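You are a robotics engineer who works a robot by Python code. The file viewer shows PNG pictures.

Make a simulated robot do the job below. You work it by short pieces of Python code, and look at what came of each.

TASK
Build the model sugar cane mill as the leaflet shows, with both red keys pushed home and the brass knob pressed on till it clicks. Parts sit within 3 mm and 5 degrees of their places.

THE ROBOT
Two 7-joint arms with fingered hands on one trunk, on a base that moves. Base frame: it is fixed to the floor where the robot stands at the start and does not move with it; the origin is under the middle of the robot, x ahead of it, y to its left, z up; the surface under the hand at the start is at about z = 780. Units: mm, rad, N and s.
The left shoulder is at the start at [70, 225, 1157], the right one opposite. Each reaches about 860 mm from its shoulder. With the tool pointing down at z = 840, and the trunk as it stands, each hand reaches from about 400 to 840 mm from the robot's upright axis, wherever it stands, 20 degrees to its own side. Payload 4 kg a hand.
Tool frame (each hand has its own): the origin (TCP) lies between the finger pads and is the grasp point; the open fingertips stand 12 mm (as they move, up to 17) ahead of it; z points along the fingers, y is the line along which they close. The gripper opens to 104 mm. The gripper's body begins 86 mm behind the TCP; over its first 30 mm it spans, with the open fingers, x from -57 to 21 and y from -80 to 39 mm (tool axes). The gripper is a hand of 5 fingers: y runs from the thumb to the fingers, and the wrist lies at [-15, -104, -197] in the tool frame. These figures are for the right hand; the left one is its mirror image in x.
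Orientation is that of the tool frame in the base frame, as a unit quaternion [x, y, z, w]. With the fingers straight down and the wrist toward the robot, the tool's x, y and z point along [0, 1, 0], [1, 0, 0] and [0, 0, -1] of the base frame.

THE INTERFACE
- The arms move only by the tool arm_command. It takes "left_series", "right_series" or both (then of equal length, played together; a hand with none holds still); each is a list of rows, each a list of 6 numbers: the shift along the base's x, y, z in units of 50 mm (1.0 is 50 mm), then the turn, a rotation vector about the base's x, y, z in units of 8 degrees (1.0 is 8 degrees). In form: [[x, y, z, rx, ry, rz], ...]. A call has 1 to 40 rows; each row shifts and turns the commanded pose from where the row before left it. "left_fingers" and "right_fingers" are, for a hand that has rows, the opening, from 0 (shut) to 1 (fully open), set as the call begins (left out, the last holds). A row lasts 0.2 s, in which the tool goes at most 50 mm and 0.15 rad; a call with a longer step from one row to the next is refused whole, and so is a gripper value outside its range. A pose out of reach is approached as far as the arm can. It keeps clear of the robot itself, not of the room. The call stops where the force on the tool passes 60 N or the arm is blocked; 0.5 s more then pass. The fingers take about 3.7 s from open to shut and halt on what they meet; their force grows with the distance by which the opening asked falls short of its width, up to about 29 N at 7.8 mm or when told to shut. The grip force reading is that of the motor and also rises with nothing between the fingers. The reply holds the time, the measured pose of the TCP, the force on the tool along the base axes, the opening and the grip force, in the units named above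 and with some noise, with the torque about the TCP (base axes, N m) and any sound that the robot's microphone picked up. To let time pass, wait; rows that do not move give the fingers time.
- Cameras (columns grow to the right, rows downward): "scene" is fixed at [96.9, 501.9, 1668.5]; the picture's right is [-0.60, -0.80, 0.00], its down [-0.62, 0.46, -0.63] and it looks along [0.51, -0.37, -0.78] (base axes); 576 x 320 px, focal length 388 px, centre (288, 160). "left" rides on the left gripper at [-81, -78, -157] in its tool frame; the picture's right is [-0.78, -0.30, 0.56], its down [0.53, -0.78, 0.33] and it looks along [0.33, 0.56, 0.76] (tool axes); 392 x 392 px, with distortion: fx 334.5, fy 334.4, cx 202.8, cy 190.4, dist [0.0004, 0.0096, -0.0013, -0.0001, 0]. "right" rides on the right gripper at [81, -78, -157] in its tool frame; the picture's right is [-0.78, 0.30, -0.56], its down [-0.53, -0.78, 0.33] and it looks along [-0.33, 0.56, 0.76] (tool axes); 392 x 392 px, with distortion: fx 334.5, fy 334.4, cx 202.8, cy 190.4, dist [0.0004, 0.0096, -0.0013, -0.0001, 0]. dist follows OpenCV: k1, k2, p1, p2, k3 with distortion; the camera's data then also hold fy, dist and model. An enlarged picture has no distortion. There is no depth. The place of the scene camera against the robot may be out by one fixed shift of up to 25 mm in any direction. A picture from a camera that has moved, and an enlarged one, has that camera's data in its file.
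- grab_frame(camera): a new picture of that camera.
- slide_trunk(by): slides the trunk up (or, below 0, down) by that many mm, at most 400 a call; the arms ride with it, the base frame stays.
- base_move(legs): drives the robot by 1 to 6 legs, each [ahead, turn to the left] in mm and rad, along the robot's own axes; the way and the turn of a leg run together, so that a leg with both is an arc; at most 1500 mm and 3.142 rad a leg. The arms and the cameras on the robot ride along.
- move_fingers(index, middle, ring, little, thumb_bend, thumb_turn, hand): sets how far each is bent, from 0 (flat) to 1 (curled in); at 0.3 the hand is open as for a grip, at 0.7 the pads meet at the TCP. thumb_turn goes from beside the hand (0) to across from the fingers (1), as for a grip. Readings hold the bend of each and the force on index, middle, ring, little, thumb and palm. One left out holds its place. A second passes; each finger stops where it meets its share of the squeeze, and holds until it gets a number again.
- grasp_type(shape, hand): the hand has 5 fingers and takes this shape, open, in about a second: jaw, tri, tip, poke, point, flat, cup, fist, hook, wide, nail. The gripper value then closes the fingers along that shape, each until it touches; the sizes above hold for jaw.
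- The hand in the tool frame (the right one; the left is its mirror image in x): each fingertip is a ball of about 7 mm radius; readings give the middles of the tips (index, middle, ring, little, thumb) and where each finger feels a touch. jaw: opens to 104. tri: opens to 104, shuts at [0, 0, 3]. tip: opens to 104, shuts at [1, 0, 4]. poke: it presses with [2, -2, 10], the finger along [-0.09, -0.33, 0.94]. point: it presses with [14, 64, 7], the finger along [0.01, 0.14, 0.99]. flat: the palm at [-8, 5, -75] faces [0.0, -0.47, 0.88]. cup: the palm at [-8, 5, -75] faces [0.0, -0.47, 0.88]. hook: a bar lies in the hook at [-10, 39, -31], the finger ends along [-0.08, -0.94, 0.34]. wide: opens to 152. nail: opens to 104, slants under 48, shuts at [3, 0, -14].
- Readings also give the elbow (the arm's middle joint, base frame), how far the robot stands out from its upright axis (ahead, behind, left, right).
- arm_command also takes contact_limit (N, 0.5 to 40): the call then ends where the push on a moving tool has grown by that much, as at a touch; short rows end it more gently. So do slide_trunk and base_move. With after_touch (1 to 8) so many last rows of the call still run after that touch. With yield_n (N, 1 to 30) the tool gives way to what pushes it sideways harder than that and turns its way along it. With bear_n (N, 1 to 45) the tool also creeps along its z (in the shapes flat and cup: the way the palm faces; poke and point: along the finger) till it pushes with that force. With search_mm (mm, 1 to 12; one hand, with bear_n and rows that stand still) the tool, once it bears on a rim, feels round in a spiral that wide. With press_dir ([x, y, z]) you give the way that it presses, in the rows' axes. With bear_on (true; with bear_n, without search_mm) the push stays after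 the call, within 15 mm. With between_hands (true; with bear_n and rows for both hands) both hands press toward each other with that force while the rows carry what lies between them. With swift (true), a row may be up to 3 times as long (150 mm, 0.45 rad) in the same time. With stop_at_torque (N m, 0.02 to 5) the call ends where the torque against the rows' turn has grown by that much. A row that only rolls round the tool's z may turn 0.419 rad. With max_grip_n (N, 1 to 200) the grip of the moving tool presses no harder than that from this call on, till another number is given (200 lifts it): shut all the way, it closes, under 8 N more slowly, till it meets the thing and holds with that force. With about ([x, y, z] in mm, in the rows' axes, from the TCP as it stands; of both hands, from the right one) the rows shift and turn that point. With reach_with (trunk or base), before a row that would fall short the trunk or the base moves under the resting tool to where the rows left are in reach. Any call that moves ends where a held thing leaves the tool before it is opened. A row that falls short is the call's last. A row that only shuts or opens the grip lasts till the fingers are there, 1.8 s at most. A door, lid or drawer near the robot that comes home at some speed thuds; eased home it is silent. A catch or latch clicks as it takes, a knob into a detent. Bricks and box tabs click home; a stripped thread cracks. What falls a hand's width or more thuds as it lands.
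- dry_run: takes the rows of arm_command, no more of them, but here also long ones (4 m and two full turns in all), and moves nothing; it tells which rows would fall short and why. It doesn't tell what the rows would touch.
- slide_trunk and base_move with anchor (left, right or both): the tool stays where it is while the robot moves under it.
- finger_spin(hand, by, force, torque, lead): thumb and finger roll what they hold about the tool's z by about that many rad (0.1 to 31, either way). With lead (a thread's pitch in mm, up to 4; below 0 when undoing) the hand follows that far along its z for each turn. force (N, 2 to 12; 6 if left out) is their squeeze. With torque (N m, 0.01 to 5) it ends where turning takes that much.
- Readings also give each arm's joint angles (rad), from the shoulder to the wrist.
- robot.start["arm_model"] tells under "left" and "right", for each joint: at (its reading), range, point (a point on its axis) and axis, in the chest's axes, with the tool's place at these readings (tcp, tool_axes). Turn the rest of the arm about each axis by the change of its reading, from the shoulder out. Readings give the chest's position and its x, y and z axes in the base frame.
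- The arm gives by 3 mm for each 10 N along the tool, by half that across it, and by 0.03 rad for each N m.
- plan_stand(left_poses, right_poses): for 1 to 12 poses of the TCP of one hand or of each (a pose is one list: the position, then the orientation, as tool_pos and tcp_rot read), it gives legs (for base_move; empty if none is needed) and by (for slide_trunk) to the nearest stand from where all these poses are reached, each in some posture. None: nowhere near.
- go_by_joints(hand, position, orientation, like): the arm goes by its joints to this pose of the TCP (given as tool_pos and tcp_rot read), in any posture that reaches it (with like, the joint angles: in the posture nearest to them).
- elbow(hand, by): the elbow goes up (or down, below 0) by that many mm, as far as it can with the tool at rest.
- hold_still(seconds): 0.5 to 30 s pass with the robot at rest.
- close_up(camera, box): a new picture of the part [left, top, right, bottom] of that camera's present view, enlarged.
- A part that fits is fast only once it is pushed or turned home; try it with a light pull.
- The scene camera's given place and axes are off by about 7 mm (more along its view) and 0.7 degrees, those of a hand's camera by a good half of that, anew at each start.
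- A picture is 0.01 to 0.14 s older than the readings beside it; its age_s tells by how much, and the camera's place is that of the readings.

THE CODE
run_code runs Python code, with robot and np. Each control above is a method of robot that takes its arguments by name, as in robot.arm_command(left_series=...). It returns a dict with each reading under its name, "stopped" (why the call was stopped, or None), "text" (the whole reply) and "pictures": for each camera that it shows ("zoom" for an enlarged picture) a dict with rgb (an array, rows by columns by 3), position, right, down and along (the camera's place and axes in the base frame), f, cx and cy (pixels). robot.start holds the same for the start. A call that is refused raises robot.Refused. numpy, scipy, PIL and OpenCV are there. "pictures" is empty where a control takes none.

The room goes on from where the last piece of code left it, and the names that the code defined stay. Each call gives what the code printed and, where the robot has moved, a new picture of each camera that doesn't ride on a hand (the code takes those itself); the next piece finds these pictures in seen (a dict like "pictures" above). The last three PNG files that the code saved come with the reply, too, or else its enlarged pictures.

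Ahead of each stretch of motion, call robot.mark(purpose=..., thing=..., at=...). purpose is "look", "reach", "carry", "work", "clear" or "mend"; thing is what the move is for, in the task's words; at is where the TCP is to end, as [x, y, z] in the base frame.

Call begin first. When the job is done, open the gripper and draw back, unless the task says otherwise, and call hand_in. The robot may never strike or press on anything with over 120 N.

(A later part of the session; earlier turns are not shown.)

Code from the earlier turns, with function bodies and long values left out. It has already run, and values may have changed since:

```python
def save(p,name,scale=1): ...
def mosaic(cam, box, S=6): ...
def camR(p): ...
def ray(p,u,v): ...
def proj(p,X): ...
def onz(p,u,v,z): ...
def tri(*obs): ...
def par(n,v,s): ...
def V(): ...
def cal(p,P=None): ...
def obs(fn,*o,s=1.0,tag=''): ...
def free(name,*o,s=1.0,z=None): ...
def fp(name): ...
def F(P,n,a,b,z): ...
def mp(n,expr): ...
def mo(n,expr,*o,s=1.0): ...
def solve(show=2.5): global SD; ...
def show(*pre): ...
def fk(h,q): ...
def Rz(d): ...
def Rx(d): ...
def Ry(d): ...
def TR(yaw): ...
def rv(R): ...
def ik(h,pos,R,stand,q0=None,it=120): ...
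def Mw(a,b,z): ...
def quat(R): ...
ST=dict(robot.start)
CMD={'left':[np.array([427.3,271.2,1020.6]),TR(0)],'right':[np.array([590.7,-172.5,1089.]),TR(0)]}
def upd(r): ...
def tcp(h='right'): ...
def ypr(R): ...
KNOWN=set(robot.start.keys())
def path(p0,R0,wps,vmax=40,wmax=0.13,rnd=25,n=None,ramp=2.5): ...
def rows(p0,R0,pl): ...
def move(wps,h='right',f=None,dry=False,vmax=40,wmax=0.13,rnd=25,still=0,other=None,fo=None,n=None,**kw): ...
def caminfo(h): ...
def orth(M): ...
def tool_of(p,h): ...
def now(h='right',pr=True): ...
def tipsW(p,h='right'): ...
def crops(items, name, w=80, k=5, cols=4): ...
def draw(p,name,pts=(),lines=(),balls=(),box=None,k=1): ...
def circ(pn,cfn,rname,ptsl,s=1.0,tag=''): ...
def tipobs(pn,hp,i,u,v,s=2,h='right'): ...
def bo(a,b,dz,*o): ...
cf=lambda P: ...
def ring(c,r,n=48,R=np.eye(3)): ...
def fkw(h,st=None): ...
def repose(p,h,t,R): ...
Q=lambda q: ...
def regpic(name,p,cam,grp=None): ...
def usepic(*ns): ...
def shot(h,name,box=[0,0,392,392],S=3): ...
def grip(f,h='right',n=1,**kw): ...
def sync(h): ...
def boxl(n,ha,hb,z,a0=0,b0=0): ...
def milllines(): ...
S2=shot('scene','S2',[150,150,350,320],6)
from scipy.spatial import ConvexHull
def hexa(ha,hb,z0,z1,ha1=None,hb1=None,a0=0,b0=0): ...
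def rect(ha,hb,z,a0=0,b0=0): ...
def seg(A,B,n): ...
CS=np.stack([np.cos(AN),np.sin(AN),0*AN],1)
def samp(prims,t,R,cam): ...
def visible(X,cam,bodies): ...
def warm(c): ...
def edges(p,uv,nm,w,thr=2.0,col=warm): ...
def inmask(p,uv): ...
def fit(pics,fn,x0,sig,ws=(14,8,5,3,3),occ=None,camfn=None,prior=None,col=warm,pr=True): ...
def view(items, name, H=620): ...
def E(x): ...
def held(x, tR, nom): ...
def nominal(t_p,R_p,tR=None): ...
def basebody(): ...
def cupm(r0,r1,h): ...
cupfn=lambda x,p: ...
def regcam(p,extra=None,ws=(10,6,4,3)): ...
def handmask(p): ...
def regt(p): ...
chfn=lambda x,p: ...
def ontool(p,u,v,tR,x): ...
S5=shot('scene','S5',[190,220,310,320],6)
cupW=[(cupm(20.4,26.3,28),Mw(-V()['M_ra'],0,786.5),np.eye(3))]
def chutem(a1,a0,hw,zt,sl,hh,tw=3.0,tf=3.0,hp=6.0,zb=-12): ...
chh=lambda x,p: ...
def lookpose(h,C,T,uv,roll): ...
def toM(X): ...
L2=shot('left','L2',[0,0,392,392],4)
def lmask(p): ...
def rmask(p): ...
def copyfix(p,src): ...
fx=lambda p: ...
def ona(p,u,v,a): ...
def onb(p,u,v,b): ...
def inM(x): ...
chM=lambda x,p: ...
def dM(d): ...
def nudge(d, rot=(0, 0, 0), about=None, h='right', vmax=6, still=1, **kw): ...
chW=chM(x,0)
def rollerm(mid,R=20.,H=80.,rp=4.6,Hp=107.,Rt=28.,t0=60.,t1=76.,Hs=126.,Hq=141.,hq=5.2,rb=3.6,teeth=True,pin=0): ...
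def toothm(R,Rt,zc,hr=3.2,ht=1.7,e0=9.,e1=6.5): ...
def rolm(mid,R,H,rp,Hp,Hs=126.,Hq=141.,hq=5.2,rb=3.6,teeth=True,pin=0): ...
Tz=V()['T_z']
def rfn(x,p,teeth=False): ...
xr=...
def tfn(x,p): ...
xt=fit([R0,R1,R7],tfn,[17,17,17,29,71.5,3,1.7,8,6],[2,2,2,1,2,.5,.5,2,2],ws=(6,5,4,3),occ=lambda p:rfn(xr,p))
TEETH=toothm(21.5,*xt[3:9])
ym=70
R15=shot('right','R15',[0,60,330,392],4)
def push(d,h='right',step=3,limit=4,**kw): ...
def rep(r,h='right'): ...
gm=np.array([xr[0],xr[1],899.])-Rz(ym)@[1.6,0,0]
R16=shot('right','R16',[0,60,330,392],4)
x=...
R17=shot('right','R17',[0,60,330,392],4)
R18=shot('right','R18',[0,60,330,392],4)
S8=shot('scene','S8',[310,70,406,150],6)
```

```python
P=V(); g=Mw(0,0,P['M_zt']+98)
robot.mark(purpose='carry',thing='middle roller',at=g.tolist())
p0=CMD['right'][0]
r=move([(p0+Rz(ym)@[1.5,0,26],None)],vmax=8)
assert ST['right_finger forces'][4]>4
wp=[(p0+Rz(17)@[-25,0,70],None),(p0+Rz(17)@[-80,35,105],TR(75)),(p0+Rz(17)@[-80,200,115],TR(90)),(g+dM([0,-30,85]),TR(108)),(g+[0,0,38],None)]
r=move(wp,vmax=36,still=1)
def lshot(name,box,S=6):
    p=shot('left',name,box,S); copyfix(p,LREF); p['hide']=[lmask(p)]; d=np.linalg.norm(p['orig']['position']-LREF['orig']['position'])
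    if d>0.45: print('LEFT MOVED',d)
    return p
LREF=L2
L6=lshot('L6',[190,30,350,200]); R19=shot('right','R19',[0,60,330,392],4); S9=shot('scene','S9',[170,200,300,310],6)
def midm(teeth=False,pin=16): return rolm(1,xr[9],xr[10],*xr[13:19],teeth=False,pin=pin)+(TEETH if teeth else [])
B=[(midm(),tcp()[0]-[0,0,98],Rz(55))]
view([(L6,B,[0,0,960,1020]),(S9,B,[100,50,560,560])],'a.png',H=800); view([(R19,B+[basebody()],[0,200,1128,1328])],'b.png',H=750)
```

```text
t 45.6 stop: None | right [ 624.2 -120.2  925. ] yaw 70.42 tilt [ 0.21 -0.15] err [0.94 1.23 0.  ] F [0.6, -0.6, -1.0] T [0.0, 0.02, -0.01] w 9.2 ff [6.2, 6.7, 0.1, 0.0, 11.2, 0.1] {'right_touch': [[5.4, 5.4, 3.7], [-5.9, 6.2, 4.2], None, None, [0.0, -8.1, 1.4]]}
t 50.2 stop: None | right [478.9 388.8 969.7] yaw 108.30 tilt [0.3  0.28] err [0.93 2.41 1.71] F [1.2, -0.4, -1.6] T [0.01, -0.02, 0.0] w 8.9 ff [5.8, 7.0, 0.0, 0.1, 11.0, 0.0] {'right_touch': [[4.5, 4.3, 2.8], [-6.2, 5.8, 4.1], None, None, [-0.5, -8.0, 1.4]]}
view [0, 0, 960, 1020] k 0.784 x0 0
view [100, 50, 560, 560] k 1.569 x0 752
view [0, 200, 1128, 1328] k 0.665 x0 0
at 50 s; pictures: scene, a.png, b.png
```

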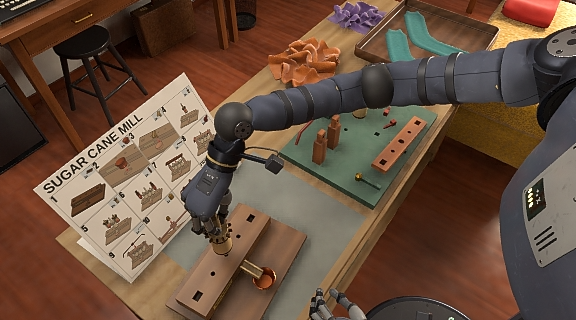

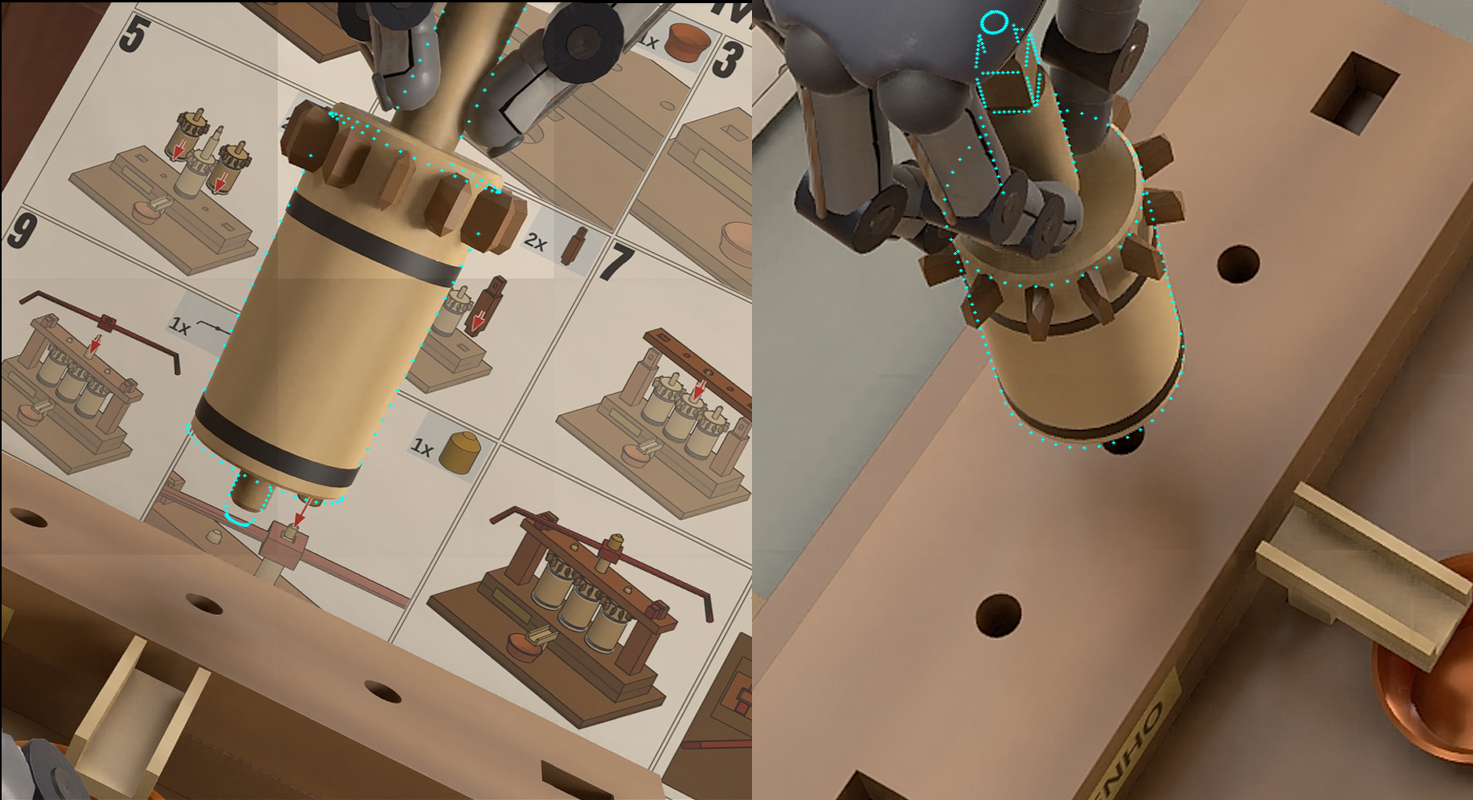

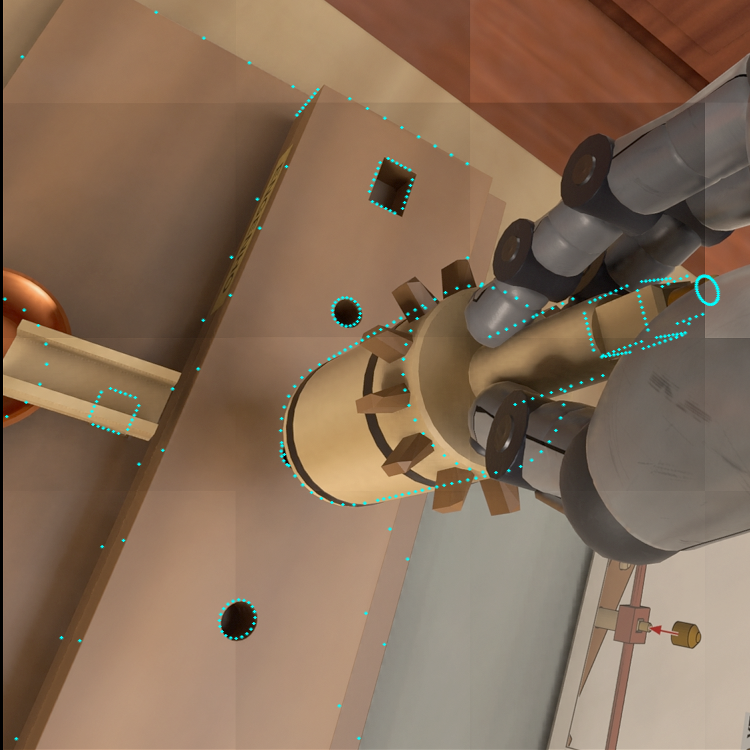

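```python
regcam(S5,cupW); S2['hide']=[[(480,0),(1100,0),(1060,330),(760,450),(620,450),(480,330)]]; regcam(S2); SREF=S2
def sshot(name,box):
    p=shot('scene',name,box,6); copyfix(p,SREF); return p
copyfix(S9,SREF)
def fingermask(p,h='right'):
    # discs along the fingers of the right hand, seen from any camera
    q=fx(p) if p['cam']!=h else cal(p); t,R=p['tcpR']; tips=p['rtips']; out=[]
    def limb(A,B,r):
        X=np.array([A,B])@R.T+t; uv=proj(q,X); rr=r*q['f']/((X-q['position'])@q['along'])
        pts=np.vstack([uv[i]+rr[i]*CS[::3,:2] for i in (0,1)]); out.append(pts[ConvexHull(pts).vertices])
    for i,xm in ((0,12),(1,-8)):
        T=tips[i]; M=np.array([xm,30,-78.]); D=T+[0.5,12-0.18*T[1],-15]; Pp=(D+M)/2+[0,9,6]
        limb(T,D,9);limb(D,Pp,11);limb(Pp,M,12)
    T=tips[4]; D=T+[0,-16-0.2*T[1],-18]; M=np.array([0,-33+0.25*T[1],-46])
    limb(T,D,10.5);limb(D,M,12.5);limb(M+[0,0,-12],[0,-30,-85],21)
    limb([8,26,-82],[5,-40,-130],17);limb([-15,26,-82],[-15,-40,-130],17);limb([-42,22,-84],[-38,-40,-130],16)
    return out
def addmask(p,left=False):
    p['rtips']=np.array(ST['right_fingertips']); p['hide']=fingermask(p)+([lmask(p)] if p['cam']=='left' else [])
for p in (L6,S9,R19): addmask(p)
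DONE=cupW+chW
regcam(R19,[(midm(True),)+B[0][1:]]+DONE)
def bands(z): return [('fru',z[0],21.7,z[1],21.7,3,1),('fru',z[2],21.7,z[3],21.7,3,1)]
def pinm(L_,r): return [('fru',-L_+1,r,0.8,r,0,12),('fru',-L_,r-1,-L_+1,r,1,1)]
fM=lambda x,p:[(midm(pin=0)+bands(x[6:10])+pinm(*x[10:12]),)+inM(x)]
x0=list(toM(tcp()[0])-[0,0,97])+[0,0,30,3,8,54,59,12,4.7]
x=fit([L6,R19,S9],fM,x0,[2,2,2,2,2,3,1,1,2,2,2,.3],ws=(14,10,8,5,3,3),occ=lambda p:[(TEETH,)+inM(np.array(x0))]); xq=x
fT=lambda x,p:[(TEETH,)+inM(x)]
xq2=fit([L6,R19,S9],fT,xq[:6],[.01,.01,.01,.01,.01,4],ws=(8,6,4,3),occ=lambda p:fM(xq,p))
def axis_of(R): return np.degrees((R[:,2]@Rz(V()['M_a']))[:2])
print('lean (a,b) deg',axis_of(inM(xq)[1]),'pin tip',toM(inM(xq)[0]+inM(xq)[1]@[0,0,-xq[10]]))
view([(p,fM(x,p),None) for p in (L6,R19,S9)],'a.png',H=480)
```

```text
fit [-0.03 -0.06 -0.09 -0.01  0.02  0.  ] sd [0.87 0.88 0.64 0.05 0.05 0.06] n [180] med 0.27
fit [-0.22  0.11  0.32 -0.    0.03 -0.  ] sd [0.85 0.85 0.56 0.05 0.05 0.06] n [228] med 0.28
fit [-0.62 -0.4   0.4   0.01 -0.02 -0.02] sd [0.52 0.54 0.3  0.09 0.09 0.06] n [118] med 0.33
fit [  1.48   1.48 873.46  -0.07   0.37  30.07   3.65   8.65  55.73  55.74  13.27   4.88] sd [0.08 0.05 0.08 0.04 0.06 1.52 0.12 0.12 0.11 0.11 0.14 0.1 ] n [212, 126, 159] med 0.45
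fit [  1.48   1.48 873.46  -0.07   0.37  29.75] sd [0.01 0.01 0.01 0.01 0.01 0.05] n [745, 568, 871] med 1.03
lean (a,b) deg [0.33 0.16] pin tip [  1.41   1.44 860.19]
view [203, 0, 796, 692] k 0.694 x0 0
view [385, 574, 1140, 1001] k 1.124 x0 411
view [180, 13, 414, 372] k 1.337 x0 1259
at 50 s; pictures: a.png
```

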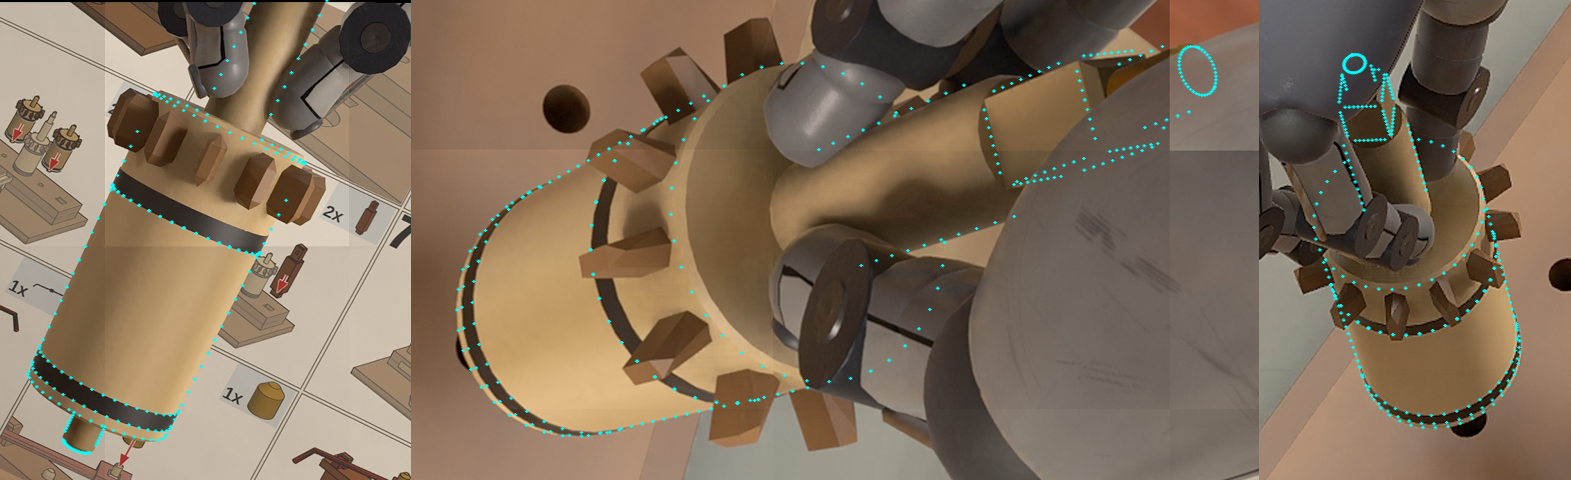

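```python
BANDS=bands([3.65,8.65,55.7,60.7]); PINM=pinm(13.2,4.75)
MID=midm(pin=0)+BANDS+PINM; OUT=rolm(0,*xr[9:13],teeth=False)+BANDS+PINM
NP=[20]
def measure(model,x0,sig=(1.5,1.5,1.5,1,1,1),extra=None,cams='LRS',ws=(12,8,5,3,3),showit=True,H=420):
    x0=np.array(x0,float); B=[(model,)+inM(x0)]; NP[0]+=1; n=NP[0]; pics=[]
    ex=[(extra,)+inM(x0)] if extra else []
    def bx(ref,W,Hh,m):
        q=dict(ref['fix']); uv=proj(q,samp(*B[0],q['position'])[0])/ref['S']+ref['box'][:2]
        return [int(max(0,uv[:,0].min()-m)),int(max(0,uv[:,1].min()-m)),int(min(W,uv[:,0].max()+m)),int(min(Hh,uv[:,1].max()+m))]
    if 'L' in cams: pics.append(lshot(f'L{n}',bx(LREF,392,392,22)))
    if 'R' in cams: pics.append(shot('right',f'R{n}',[0,0,330,392],4))
    if 'S' in cams: pics.append(sshot(f'S{n}',bx(SREF,576,320,14)))
    for p in pics:
        addmask(p)
        if p['cam']=='right': regcam(p,B+ex+DONE)
    x=fit(pics,lambda x,p:[(model,)+inM(x)],x0,sig,ws=ws,occ=lambda p:ex+DONE+[basebody()])
    print('lean',axis_of(inM(x)[1]))
    if showit: view([(p,[(model,)+inM(x)],None) for p in pics],'a.png',H=H)
    global LAST; LAST=pics
    return x
def ptM(x,l): t,R=inM(x); return toM(t+R@np.array(l,float))
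d=[-1.4,-1.45,-25]; r=nudge(d,vmax=9)
xq=measure(MID,xq2+np.r_[d,0,0,0],extra=TEETH); print('tip',ptM(xq,[0,0,-13.2]))
```

```text
t 51.4 stop: None | right [479.6 387.  942.6] yaw 108.30 tilt [0.3  0.28] err [ 2.29  2.52 -0.39] F [-0.5, 0.0, -0.8] T [-0.01, -0.01, 0.01] w 9.0 ff [5.7, 7.2, 0.0, 0.1, 11.0, 0.0] {'right_touch': [[4.7, 4.3, 3.1], [-7.1, 5.3, 3.4], None, None, [-1.4, -8.4, 2.9]]}
fit [-1.55 -0.73 -0.28  0.03 -0.06  0.08] sd [0.48 0.5  0.27 0.09 0.09 0.06] n [110] med 0.33
fit [ -0.19  -0.72 846.56  -0.1    0.37  29.54] sd [0.07 0.05 0.03 0.03 0.06 0.67] n [306, 126, 148] med 0.44
lean [0.33 0.19]
view [96, 59, 665, 994] k 0.449 x0 0
view [385, 812, 1139, 1241] k 0.979 x0 255
view [50, 48, 279, 395] k 1.210 x0 993
tip [ -0.27  -0.76 833.36]
at 51 s; pictures: scene, a.png
```

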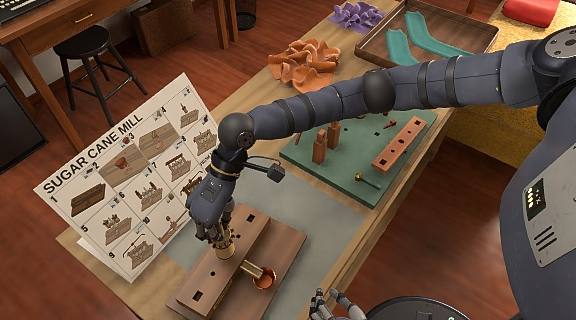

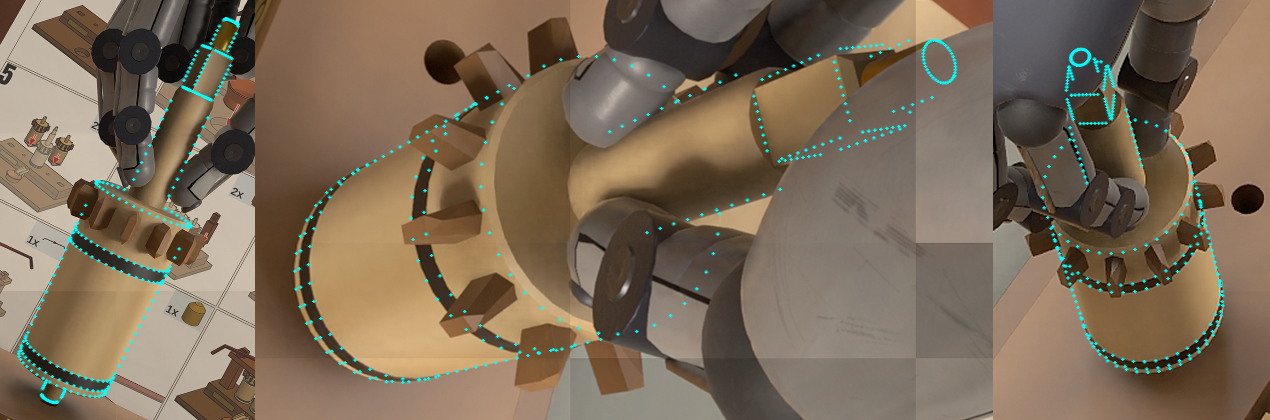

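```python
r=push(dM([0.1,0.7,-16.5]),step=2,limit=3)
xq=measure(MID,[0,0,832.5,0,0,30],extra=TEETH,H=360)
```

```text
t 53.5 stop: None | right [478.2 386.8 927. ] yaw 108.30 tilt [ 0.13 -0.09] err [1.09 1.64 0.51] F [0.5, 0.0, 0.9] T [-0.02, 0.01, 0.01] w 9.0 ff [6.2, 7.2, 0.1, 0.0, 11.6, 0.0] {'right_touch': [[4.9, 4.0, 2.1], [-5.6, 5.6, 4.2], None, None, [-1.4, -7.6, 2.0]]}
went 15.6
fit [ 0.46 -0.44 -0.39  0.04  0.04 -0.01] sd [0.46 0.49 0.25 0.09 0.09 0.06] n [102] med 0.27
fit [  0.68  -0.39 832.41  -0.35   0.42  29.5 ] sd [0.07 0.05 0.03 0.04 0.06 0.69] n [282, 125, 135] med 0.40
lean [0.32 0.44]
view [98, 95, 648, 1002] k 0.397 x0 0
view [383, 813, 1144, 1240] k 0.843 x0 218
view [41, 47, 268, 387] k 1.059 x0 859
at 54 s; pictures: scene, a.png
```

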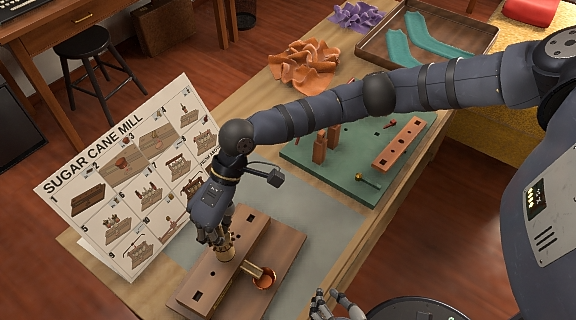

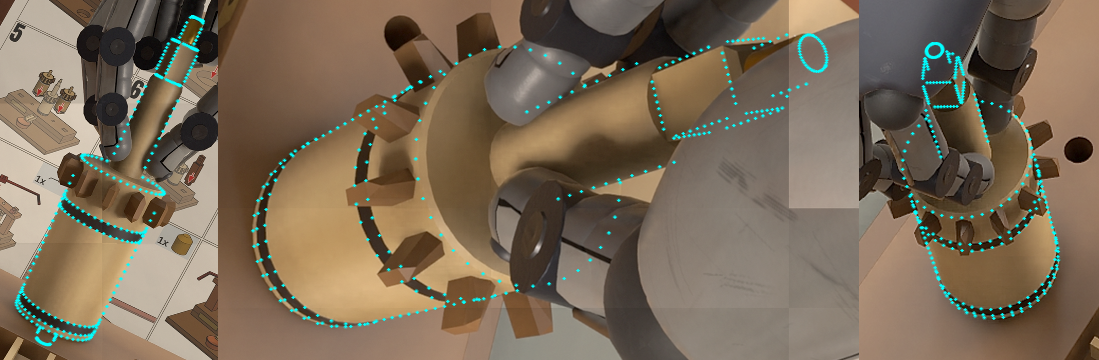

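```python
p0=CMD['right'][0]
robot.mark(purpose='clear',thing='middle roller',at=(p0+[0,0,90]).tolist())
grip(0.27)
g1=np.array([xr[3],xr[4],877.]); y1=31.5
robot.mark(purpose='reach',thing='left outer roller',at=g1.tolist())
wp=[(p0+[0,0,105],None),([520,200,1030],TR(85)),(g1+[-25,50,110],TR(38)),(g1+[-1,-1,60],TR(y1))]
r=move(wp,vmax=45,f=0.68,still=1)
xm=measure(MID,xq,extra=TEETH,cams='LS',showit=False)
xm[5]=fit(LAST,fT,xm,[.01,.01,.01,.01,.01,4],ws=(8,6,4,3),occ=lambda p:[(MID,)+inM(xm)])[5]
def trayfit(B,occ=None,name=None,sig=[2,2,1],box=[0,60,330,392],H=500,ws=(10,6,4,3)):
    NP[0]+=1; p=shot('right',f'R{NP[0]}',box,4); addmask(p)
    x=fit([p],lambda x,p:[(b[0],b[1]+x,b[2]) for b in B],np.zeros(3),sig,ws=ws,occ=(lambda p:occ) if occ else None)
    if H: view([(p,[(b[0],b[1]+x,b[2]) for b in B],None)],'a.png',H=H)
    global LAST; LAST=[p]
    print('true tcp',tcp()[0]-x,'cmd',CMD['right'][0]); return tcp()[0]-x
B1=[(rolm(0,*xr[9:13],teeth=False)+BANDS,np.array([xr[3],xr[4],Tz]),Rz(16.7))]
tt=trayfit(B1,tfn(xt,0))
```

```text
t 55.0 stop: None | right [478.6 386.3 928.3] yaw 108.30 tilt [ 0.13 -0.09] err [1.49 1.14 1.81] F [-0.1, 0.5, -0.3] T [-0.03, 0.03, -0.02] w 29.3 ff [0.1, 0.0, 0.0, 0.0, 0.1, 0.1] {'right_mean force': [-0.09, -0.22, 0.6]}
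tips [[8.5, 21.1, 4.2], [-8.6, 21.2, 4.8], [0.3, -21.8, 3.3]]
t 59.3 stop: None | right [ 647.2 -198.3  937.2] yaw 31.59 tilt [ 0.14 -0.21] err [-0.43  0.08  0.2 ] F [-0.1, 0.0, 0.7] T [0.0, -0.01, 0.04] w 68.8 ff [0.0, 0.0, 0.1, 0.0, 0.0, 0.0] {}
fit [  0.51  -0.16 832.31  -0.01  -0.22  28.91] sd [0.13 0.07 0.03 0.05 0.07 0.71] n [305, 286] med 0.45
lean [-0.22 -0.04]
fit [  0.51  -0.16 832.32  -0.01  -0.22  28.81] sd [0.01 0.01 0.01 0.01 0.01 0.07] n [770, 1129] med 0.91
fit [-0.4   0.69  0.92] sd [0.14 0.05 0.3 ] n [196] med 0.47
view [323, 634, 772, 1002] k 1.359 x0 0
true tcp [ 647.6  -198.99  936.28] cmd [ 647.63 -198.38  937.  ]
at 59 s; pictures: scene, a.png
```

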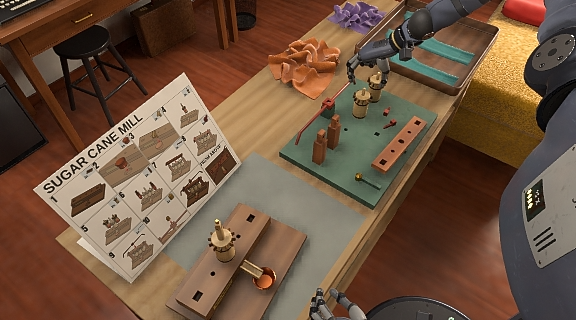

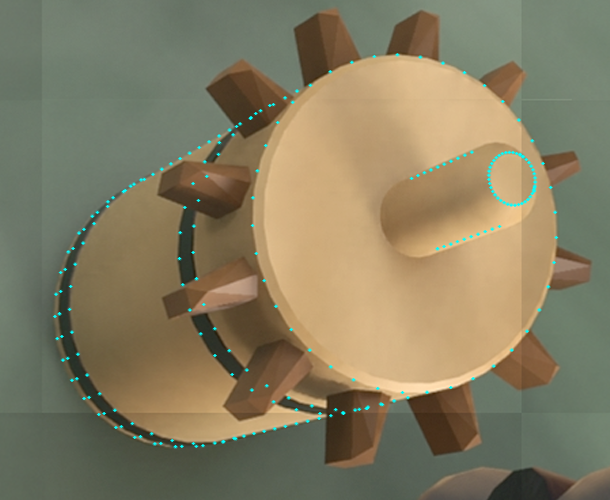

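```python
DONE=cupW+chW+[(MID+TEETH,)+inM(xm)]
r=move([(g1+[0,0.3,0.3],None)],vmax=18,still=1)
tt=trayfit(B1,tfn(xt,0),H=0); print((tt-g1)@Rz(y1))
if np.linalg.norm((tt-g1)[:2])<1.6:
    r=grip(0.35,max_grip_n=14)
    R_=shot('right','Rg',[0,60,330,392],4); view([(R_,B1,[350,300,1150,1100])],'a.png',H=600)
```

```text
t 60.9 stop: None | right [ 649.1 -195.1  876.2] yaw 31.59 tilt [ 0.14 -0.21] err [ 0.47  1.98 -1.1 ] F [0.0, -0.2, -0.8] T [0.04, -0.02, -0.02] w 68.8 ff [0.0, 0.0, 0.1, 0.1, 0.1, 0.1] {}
fit [-0.26  0.75 -0.11] sd [0.12 0.04 0.19] n [181] med 0.48
true tcp [ 649.36 -195.85  876.31] cmd [ 648.63 -197.08  877.3 ]
[ 1.42  0.91 -0.69]
at 61 s; pictures: scene, 748_zoom.png, 749_zoom.png, 750_zoom.png
```

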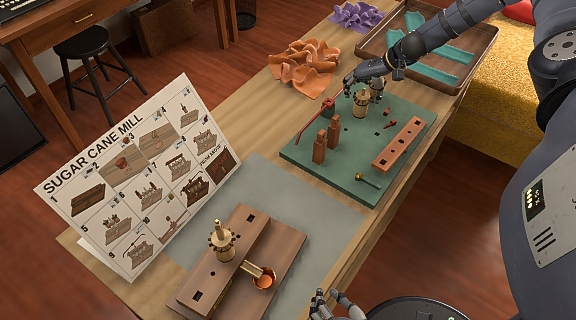

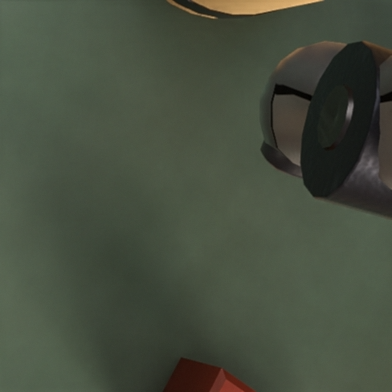

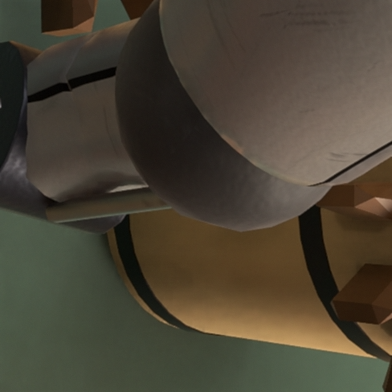

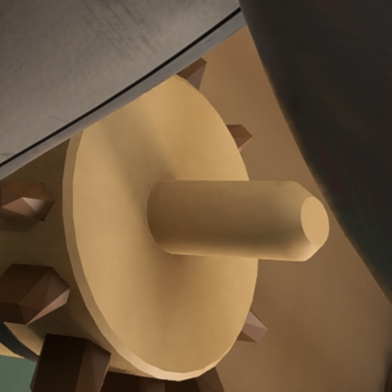

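```python
r=grip(0.35,max_grip_n=14)
R_=shot('right','Rg',[0,60,330,392],4); view([(R_,B1,[350,300,1150,1100])],'a.png',H=560)
```

```text
t 62.2 stop: None | right [ 649.4 -195.   876.5] yaw 31.59 tilt [ 0.14 -0.21] err [ 0.77  2.08 -0.8 ] F [-0.4, -0.1, -0.9] T [0.02, 0.0, 0.01] w 46.3 ff [6.1, 6.3, 0.1, 0.0, 16.5, 0.0] {'right_mean force': [-0.14, 0.03, 0.22], 'right_touch': [[7.0, 26.3, 3.6], [-8.5, 26.9, 4.1], None, None, [0.0, -27.9, 2.8]]}
tips [[8.3, 31.9, 3.8], [-9.1, 31.0, 3.8], [-0.5, -29.9, 3.2]]
view [350, 300, 1150, 1100] k 0.700 x0 0
at 62 s; pictures: scene, a.png
```

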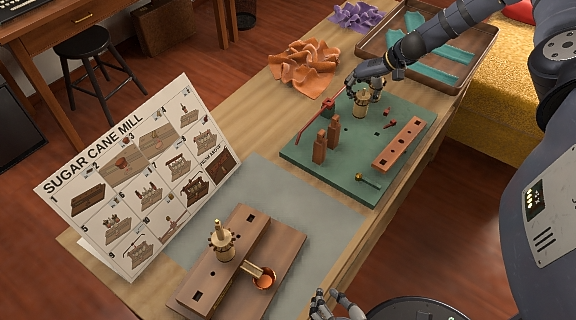

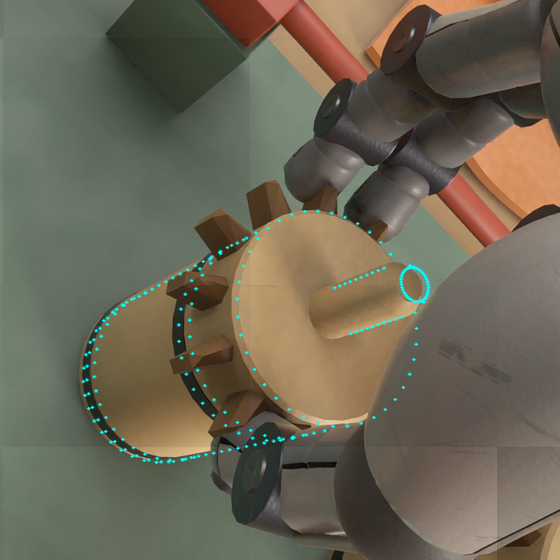

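```python
P=V(); g=Mw(0,52,P['M_zt']+75.3)
robot.mark(purpose='carry',thing='left outer roller',at=g.tolist())
p0=CMD['right'][0]
r=move([(p0+[0,0,24],None)],vmax=8)
assert ST['right_finger forces'][4]>4
yp=P['M_a']+28.8
wp=[(p0+[-15,0,165],None),([530,200,1100],TR(48)),(Mw(0,70,1100),TR(yp)),(Mw(0,64,1000),None),(Mw(0,60,935),None)]
move(wp,dry=True)
r=move(wp,vmax=38,still=1)
xq=measure(OUT,list(toM(tcp()[0])-[0,0,75])+[0,0,13.8],sig=(2,2,2,1.5,1.5,.01),extra=TEETH,ws=(16,12,8,5,3,3))
xq[5]=fit(LAST,fT,xq,[.01,.01,.01,.01,.01,4],ws=(8,6,4,3),occ=lambda p:[(OUT,)+inM(xq)]+DONE)[5]
print('tip',ptM(xq,[0,0,-13.2]))
Lw=lshot('Lw',[130,0,392,200],3); save(Lw,'b.png')
```

```text
t 63.9 stop: None | right [ 650.4 -196.4  901.7] yaw 31.59 tilt [ 0.14 -0.21] err [1.77 0.68 0.4 ] F [0.7, -0.8, -0.7] T [-0.01, 0.0, 0.03] w 45.5 ff [6.1, 6.3, 0.1, 0.0, 16.7, 0.0] {'right_touch': [[7.0, 25.8, 4.0], [-8.1, 25.2, 3.6], None, None, [0.7, -28.1, 3.9]]}
27 rows: every row is in reach
right 
t 70.2 stop: None | right [453.3 442.  934. ] yaw 54.11 tilt [ 0.19 -0.54] err [ 0.72  1.25 -1.  ] F [0.1, -0.2, -0.1] T [0.01, 0.01, 0.0] w 45.9 ff [6.1, 6.5, 0.0, 0.0, 17.2, 0.0] {'right_touch': [[7.4, 25.7, 4.5], [-8.5, 26.5, 4.1], None, None, [0.4, -28.2, 3.9]]}
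fit [ 0.35 -0.05 -0.08 -0.   -0.   -0.04] sd [0.5  0.48 0.33 0.09 0.1  0.07] n [71] med 0.37
fit [  0.71  58.79 859.4   -0.24  -0.96  13.8 ] sd [0.07 0.05 0.05 0.05 0.06 0.01] n [167, 164, 191] med 0.46
lean [-0.98  0.12]
view [103, 97, 547, 792] k 0.604 x0 0
view [424, 801, 991, 1237] k 0.963 x0 268
view [56, 45, 297, 338] k 1.433 x0 814
fit [  0.71  58.79 859.4   -0.24  -0.97  13.2 ] sd [0.01 0.01 0.01 0.01 0.01 0.06] n [295, 429, 702] med 0.72
tip [  0.93  58.76 846.2 ]
at 70 s; pictures: scene, a.png, b.png
```

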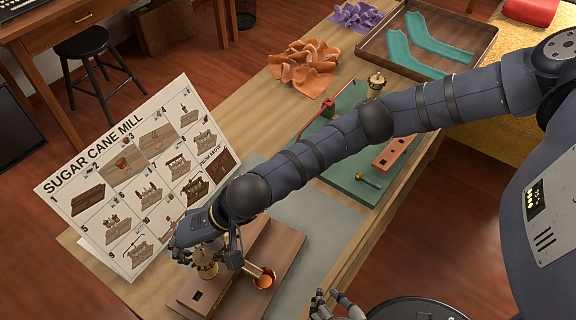

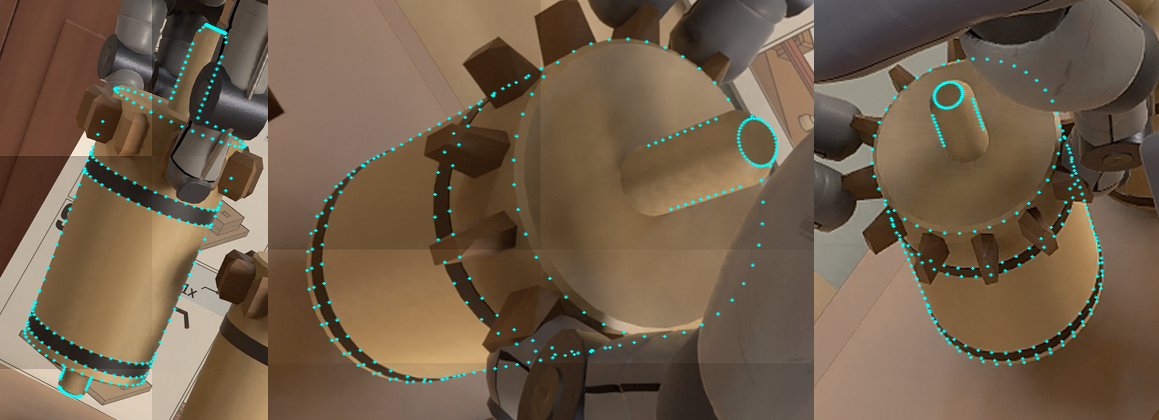

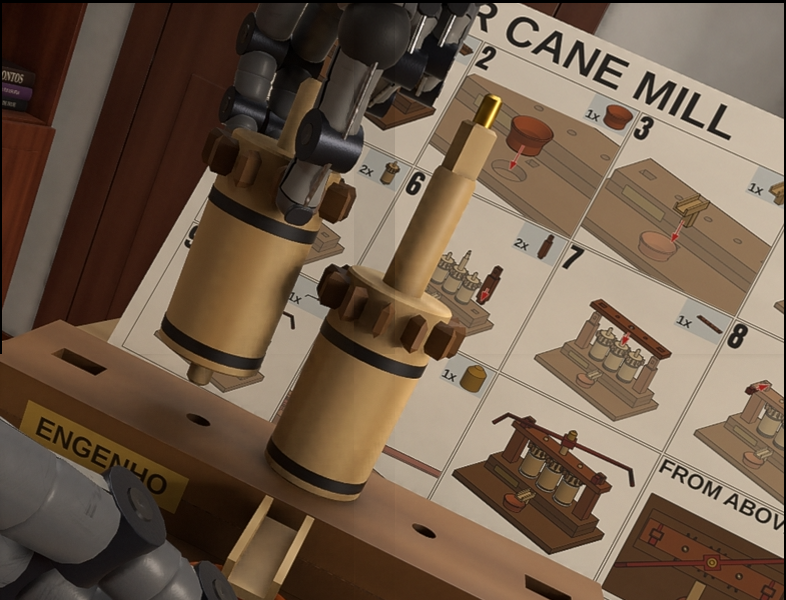

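```python
def align(x,l,target,yaw=None,lean=(0,0),**kw):
    cur=ptM(x,l); la=axis_of(inM(x)[1])-lean; rot=np.array([la[1],-la[0],0 if yaw is None else yaw-x[5]]); d=np.array(target,float)-cur
    r=nudge(d,rot,about=Mw(*cur),**kw)
    Rn=E(rot)@E(x[3:6]); return np.r_[np.array(target,float)-Rn@np.array(l,float),np.degrees(rv(Rn))]
x0=align(xq,[0,0,-13.2],[0.2,52.3,835],16.2,vmax=5)
xq=measure(OUT,x0,sig=(2,2,2,1.5,1.5,.01),extra=TEETH,showit=False)
xq[5]=fit(LAST,fT,xq,[.01,.01,.01,.01,.01,4],ws=(8,6,4,3),occ=lambda p:[(OUT,)+inM(xq)]+DONE)[5]
print('tip',ptM(xq,[0,0,-13.2]))
Lw=lshot('Lw',[150,0,330,180],3); save(Lw,'b.png')
```

```text
t 71.2 stop: None | right [456.2 437.5 924.5] yaw 56.76 tilt [0.01 0.83] err [0.22 2.45 0.71] F [0.3, -0.2, -1.1] T [0.0, 0.01, -0.01] w 45.9 ff [6.1, 6.5, 0.0, 0.1, 17.3, 0.0] {'right_touch': [[7.2, 26.3, 4.4], [-8.9, 26.1, 4.0], None, None, [-0.4, -28.4, 3.3]]}
fit [ 0.36  0.89  0.27 -0.06  0.02 -0.1 ] sd [0.48 0.47 0.3  0.09 0.1  0.06] n [73] med 0.28
fit [ -0.38  52.85 849.39   0.29   0.24  16.2 ] sd [0.07 0.05 0.05 0.05 0.06 0.01] n [172, 168, 192] med 0.48
lean [ 0.28 -0.25]
fit [ -0.38  52.85 849.39   0.29   0.24  15.92] sd [0.01 0.01 0.01 0.01 0.01 0.06] n [292, 414, 728] med 0.81
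tip [ -0.44  52.91 836.19]
at 71 s; pictures: scene, b.png
```

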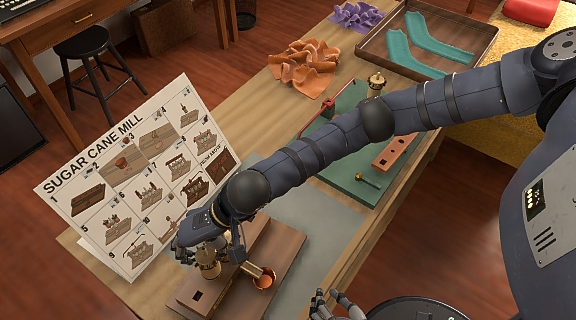

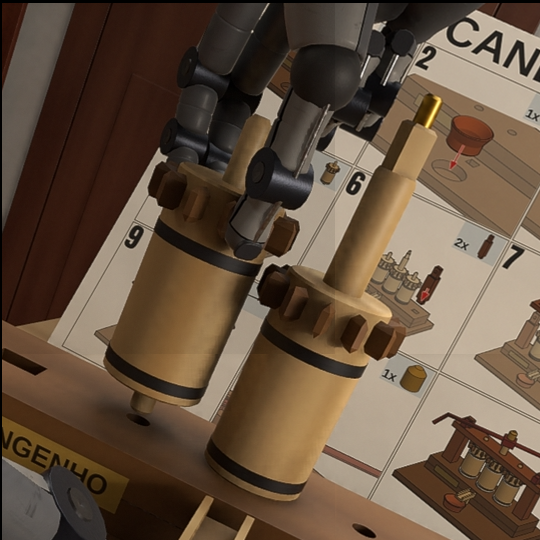

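```python
def insert(corr,d,h='right',step=2,limit=3,rot=(0,0,0),**kw):
    c=dM(corr); d=dM(d); n=max(1,int(np.ceil(np.linalg.norm(d)/step))); u=d/np.linalg.norm(d); t0=tcp(h)[0]
    rw=[[float(x) for x in np.r_[c/50,dM(rot)/8]]]+[[float(x) for x in d/n/50]+[0,0,0]]*n
    r=upd(robot.arm_command(**{h+'_series':rw},contact_limit=limit,**kw))
    CMD[h][0]=CMD[h][0]+c; CMD[h][1]=E(dM(rot))@CMD[h][1]
    CMD[h][0]=CMD[h][0]+(d if r['stopped'] is None else u*((tcp(h)[0]-CMD[h][0])@u))
    rep(r,h); print('went %.1f'%((tcp(h)[0]-t0)@u)); return r
r=insert([0.5,-0.8,-1.2],[0,0,-17.5])
xq=measure(OUT,[0,52,832.5,0,0,16],sig=(2,2,3,1.5,1.5,.01),extra=TEETH,showit=False)
Lw=lshot('Lw',[150,0,330,180],3); save(Lw,'b.png')
```

```text
t 73.5 stop: None | right [455.8 434.9 907.3] yaw 56.76 tilt [0.01 0.83] err [-0.97  0.37  2.21] F [-0.3, 0.5, 0.2] T [0.01, -0.03, 0.0] w 45.9 ff [6.1, 6.3, 0.1, 0.0, 17.3, 0.0] {'right_touch': [[6.8, 26.2, 4.3], [-8.6, 25.9, 3.2], None, None, [-0.7, -28.0, 3.6]]}
went 17.2
fit [ 0.54 -0.76  1.    0.05  0.03 -0.05] sd [0.46 0.45 0.28 0.1  0.1  0.06] n [72] med 0.38
fit [ -0.24  52.21 832.3    0.13   0.18  16.  ] sd [0.07 0.06 0.06 0.05 0.06 0.01] n [139, 166, 190] med 0.46
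lean [ 0.2 -0.1]
at 74 s; pictures: scene, b.png
```

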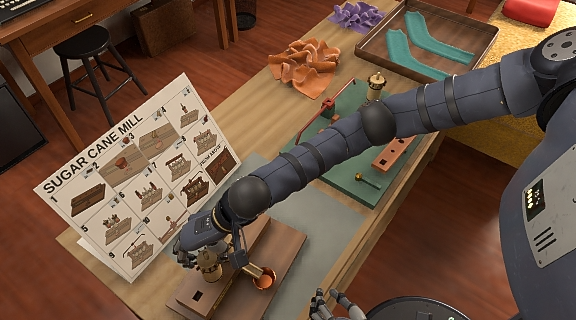

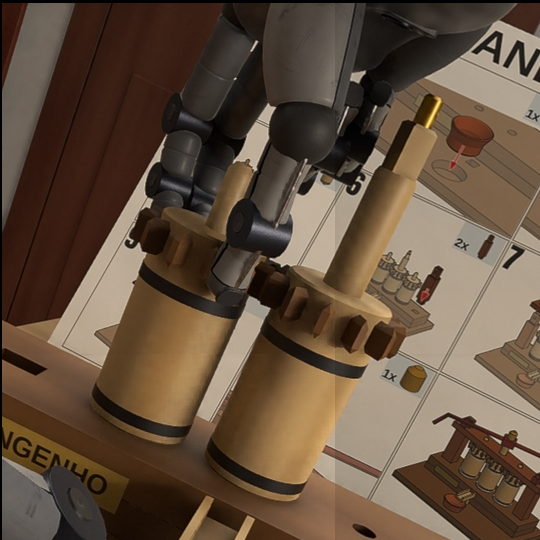

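```python
xl=xq.copy(); p0=CMD['right'][0]
robot.mark(purpose='clear',thing='left outer roller',at=(p0+[0,0,100]).tolist())
grip(0.66)
g2=np.array([xr[6],xr[7],877.]); y2=32
robot.mark(purpose='reach',thing='right outer roller',at=g2.tolist())
wp=[(p0+dM([0,5,135]),None),([540,200,1040],TR(48)),(g2+[-25,50,115],TR(35)),(g2+[0,0,45],TR(y2))]
r=move(wp,vmax=45,still=1)
DONE=cupW+chW+[(OUT+TEETH,)+inM(xl)]
xm=measure(MID,xm,extra=TEETH,cams='LS',showit=False)
xm[5]=fit(LAST,fT,xm,[.01,.01,.01,.01,.01,4],ws=(8,6,4,3),occ=lambda p:[(MID,)+inM(xm)]+DONE)[5]
DONE=cupW+chW+[(MID+TEETH,)+inM(xm)]
xl=measure(OUT,xl,sig=(2,2,3,1.5,1.5,.01),extra=TEETH,cams='LS',showit=False)
DONE+=[(OUT+TEETH,)+inM(xl)]
B2=[(rolm(0,*xr[9:13],teeth=False)+BANDS,np.array([xr[6],xr[7],Tz]),Rz(17.2))]
tt=trayfit(B2,tfn(xt,0),H=360)
```

```text
t 74.8 stop: None | right [457.6 436.2 905.1] yaw 56.76 tilt [-0.1   0.87] err [0.83 1.67 0.01] F [0.7, 0.3, -0.1] T [0.0, -0.01, -0.02] w 68.6 ff [0.1, 0.0, 0.0, 0.0, 0.1, 0.0] {'right_mean force': [-0.23, -0.16, 0.17]}
tips [[8.1, 40.7, 4.3], [-9.0, 42.0, 3.6], [0.1, -43.3, 2.9]]
t 79.9 stop: None | right [ 673.9 -282.8  922.6] yaw 32.36 tilt [ 0.19 -0.37] err [-0.71  0.65  0.6 ] F [0.1, 0.9, 0.2] T [0.01, 0.02, -0.02] w 68.6 ff [0.1, 0.0, 0.1, 0.0, 0.0, 0.1] {}
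fit [  0.5   -0.24 832.33   0.    -0.21  28.49] sd [0.13 0.07 0.03 0.05 0.07 0.66] n [303, 253] med 0.34
lean [-0.2  -0.06]
fit [  0.5   -0.24 832.34   0.01  -0.2   28.78] sd [0.01 0.01 0.01 0.01 0.01 0.07] n [720, 1079] med 0.82
fit [ -0.39  52.39 832.38   0.13  -0.11  16.  ] sd [0.13 0.08 0.05 0.07 0.11 0.01] n [230, 211] med 0.47
lean [-0.09 -0.14]
fit [-0.01 -0.1   0.6 ] sd [0.15 0.05 0.29] n [195] med 0.56
view [347, 626, 819, 1008] k 0.942 x0 0
true tcp [ 673.91 -282.7   922.  ] cmd [ 674.61 -283.45  922.  ]
at 80 s; pictures: scene, a.png
```

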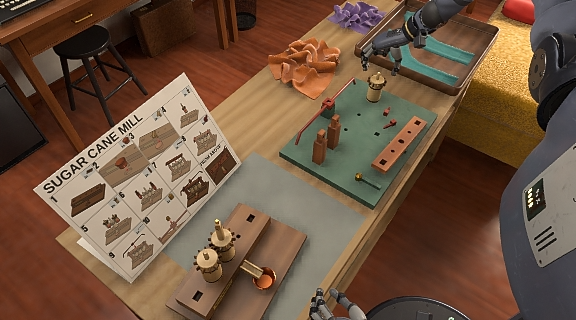

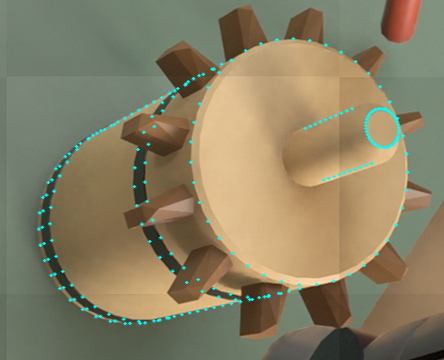

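```python
r=move([(g2+Rz(y2)@[1,-0.3,0],None)],vmax=16,still=1)
tt=trayfit(B2,tfn(xt,0),H=300); e=(tt-g2)@Rz(y2); print(e)
assert np.linalg.norm(e-[1,0,0])<2.5
r=grip(0.35,max_grip_n=14)
assert min(np.array(ST['right_finger forces'])[[0,1,4]])>4
g=Mw(0,-52,P['M_zt']+75.3)
robot.mark(purpose='carry',thing='right outer roller',at=g.tolist())
p0=CMD['right'][0]
r=move([(p0+[0,0,24],None)],vmax=8)
assert ST['right_finger forces'][4]>4
yp=P['M_a']+1.0
wp=[(p0+[-15,15,160],None),([570,80,1040],TR(28)),(Mw(0,-75,1010),TR(yp)),(Mw(0,-60,935),None)]
r=move(wp,vmax=38,still=1)
xq=measure(OUT,list(toM(tcp()[0])-[0,0,75])+[0,0,16],sig=(2,2,2,1.5,1.5,.01),extra=TEETH,ws=(16,12,8,5,3,3),H=360)
xq[5]=fit(LAST,fT,xq,[.01,.01,.01,.01,.01,4],ws=(8,6,4,3),occ=lambda p:[(OUT,)+inM(xq)]+DONE)[5]
print('tip',ptM(xq,[0,0,-13.2]))
```

```text
t 81.1 stop: None | right [ 673.6 -282.7  877.1] yaw 32.51 tilt [-0.01 -0.26] err [-2.02  0.47  0.1 ] F [-0.3, -0.1, 0.0] T [0.01, 0.02, -0.02] w 68.6 ff [0.0, 0.1, 0.0, 0.0, 0.0, 0.1] {}
fit [-0.51  0.51  0.39] sd [0.12 0.05 0.19] n [177] med 0.63
view [426, 545, 998, 984] k 0.683 x0 0
true tcp [ 674.11 -283.21  876.71] cmd [ 675.62 -283.17  877.  ]
[-0.3   0.46 -0.29]
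t 82.4 stop: None | right [ 675.  -282.5  877.9] yaw 32.36 tilt [ 0.09 -0.31] err [-0.62  0.67  0.9 ] F [0.1, 0.1, 0.1] T [0.03, -0.04, 0.03] w 46.6 ff [6.6, 6.6, 0.1, 0.0, 17.4, 0.1] {'right_mean force': [0.01, 0.21, 0.14], 'right_touch': [[8.6, 25.8, 4.2], [-8.3, 26.2, 3.3], None, None, [0.4, -28.5, 2.6]]}
tips [[9.0, 30.4, 4.7], [-9.6, 31.0, 2.9], [0.1, -29.8, 3.1]]
t 83.9 stop: None | right [ 675.6 -284.3  901.6] yaw 32.36 tilt [ 0.04 -0.41] err [-0.02 -1.13  0.6 ] F [0.5, 0.2, -1.6] T [-0.02, 0.01, 0.0] w 46.2 ff [6.5, 6.5, 0.0, 0.1, 17.5, 0.1] {'right_touch': [[7.7, 25.3, 4.2], [-9.1, 25.7, 2.6], None, None, [0.2, -28.2, 2.8]]}
t 89.1 stop: None | right [505.1 332.5 936.2] yaw 26.40 tilt [ 0.13 -0.22] err [1.75 0.48 1.2 ] F [0.0, 0.1, -0.1] T [0.02, 0.02, -0.06] w 46.3 ff [6.5, 6.4, 0.0, 0.0, 17.9, 0.0] {'right_touch': [[7.7, 27.1, 4.8], [-7.6, 26.3, 3.1], None, None, [-0.3, -28.5, 3.4]]}
fit [-0.2  -0.09  0.1   0.04 -0.01 -0.03] sd [0.54 0.53 0.69 0.09 0.1  0.09] n [28] med 0.31
fit [  0.43 -59.57 861.46   0.54  -1.23  16.  ] sd [0.07 0.06 0.05 0.05 0.05 0.01] n [175, 160, 149] med 0.53
lean [-1.14 -0.7 ]
view [94, 95, 604, 764] k 0.538 x0 0
view [419, 802, 992, 1232] k 0.837 x0 274
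view [55, 49, 267, 339] k 1.241 x0 753
fit [  0.42 -59.58 861.47   0.54  -1.23  15.87] sd [0.01 0.01 0.01 0.01 0.01 0.06] n [437, 435, 503] med 0.86
tip [  0.69 -59.41 848.27]
at 89 s; pictures: scene, a.png
```

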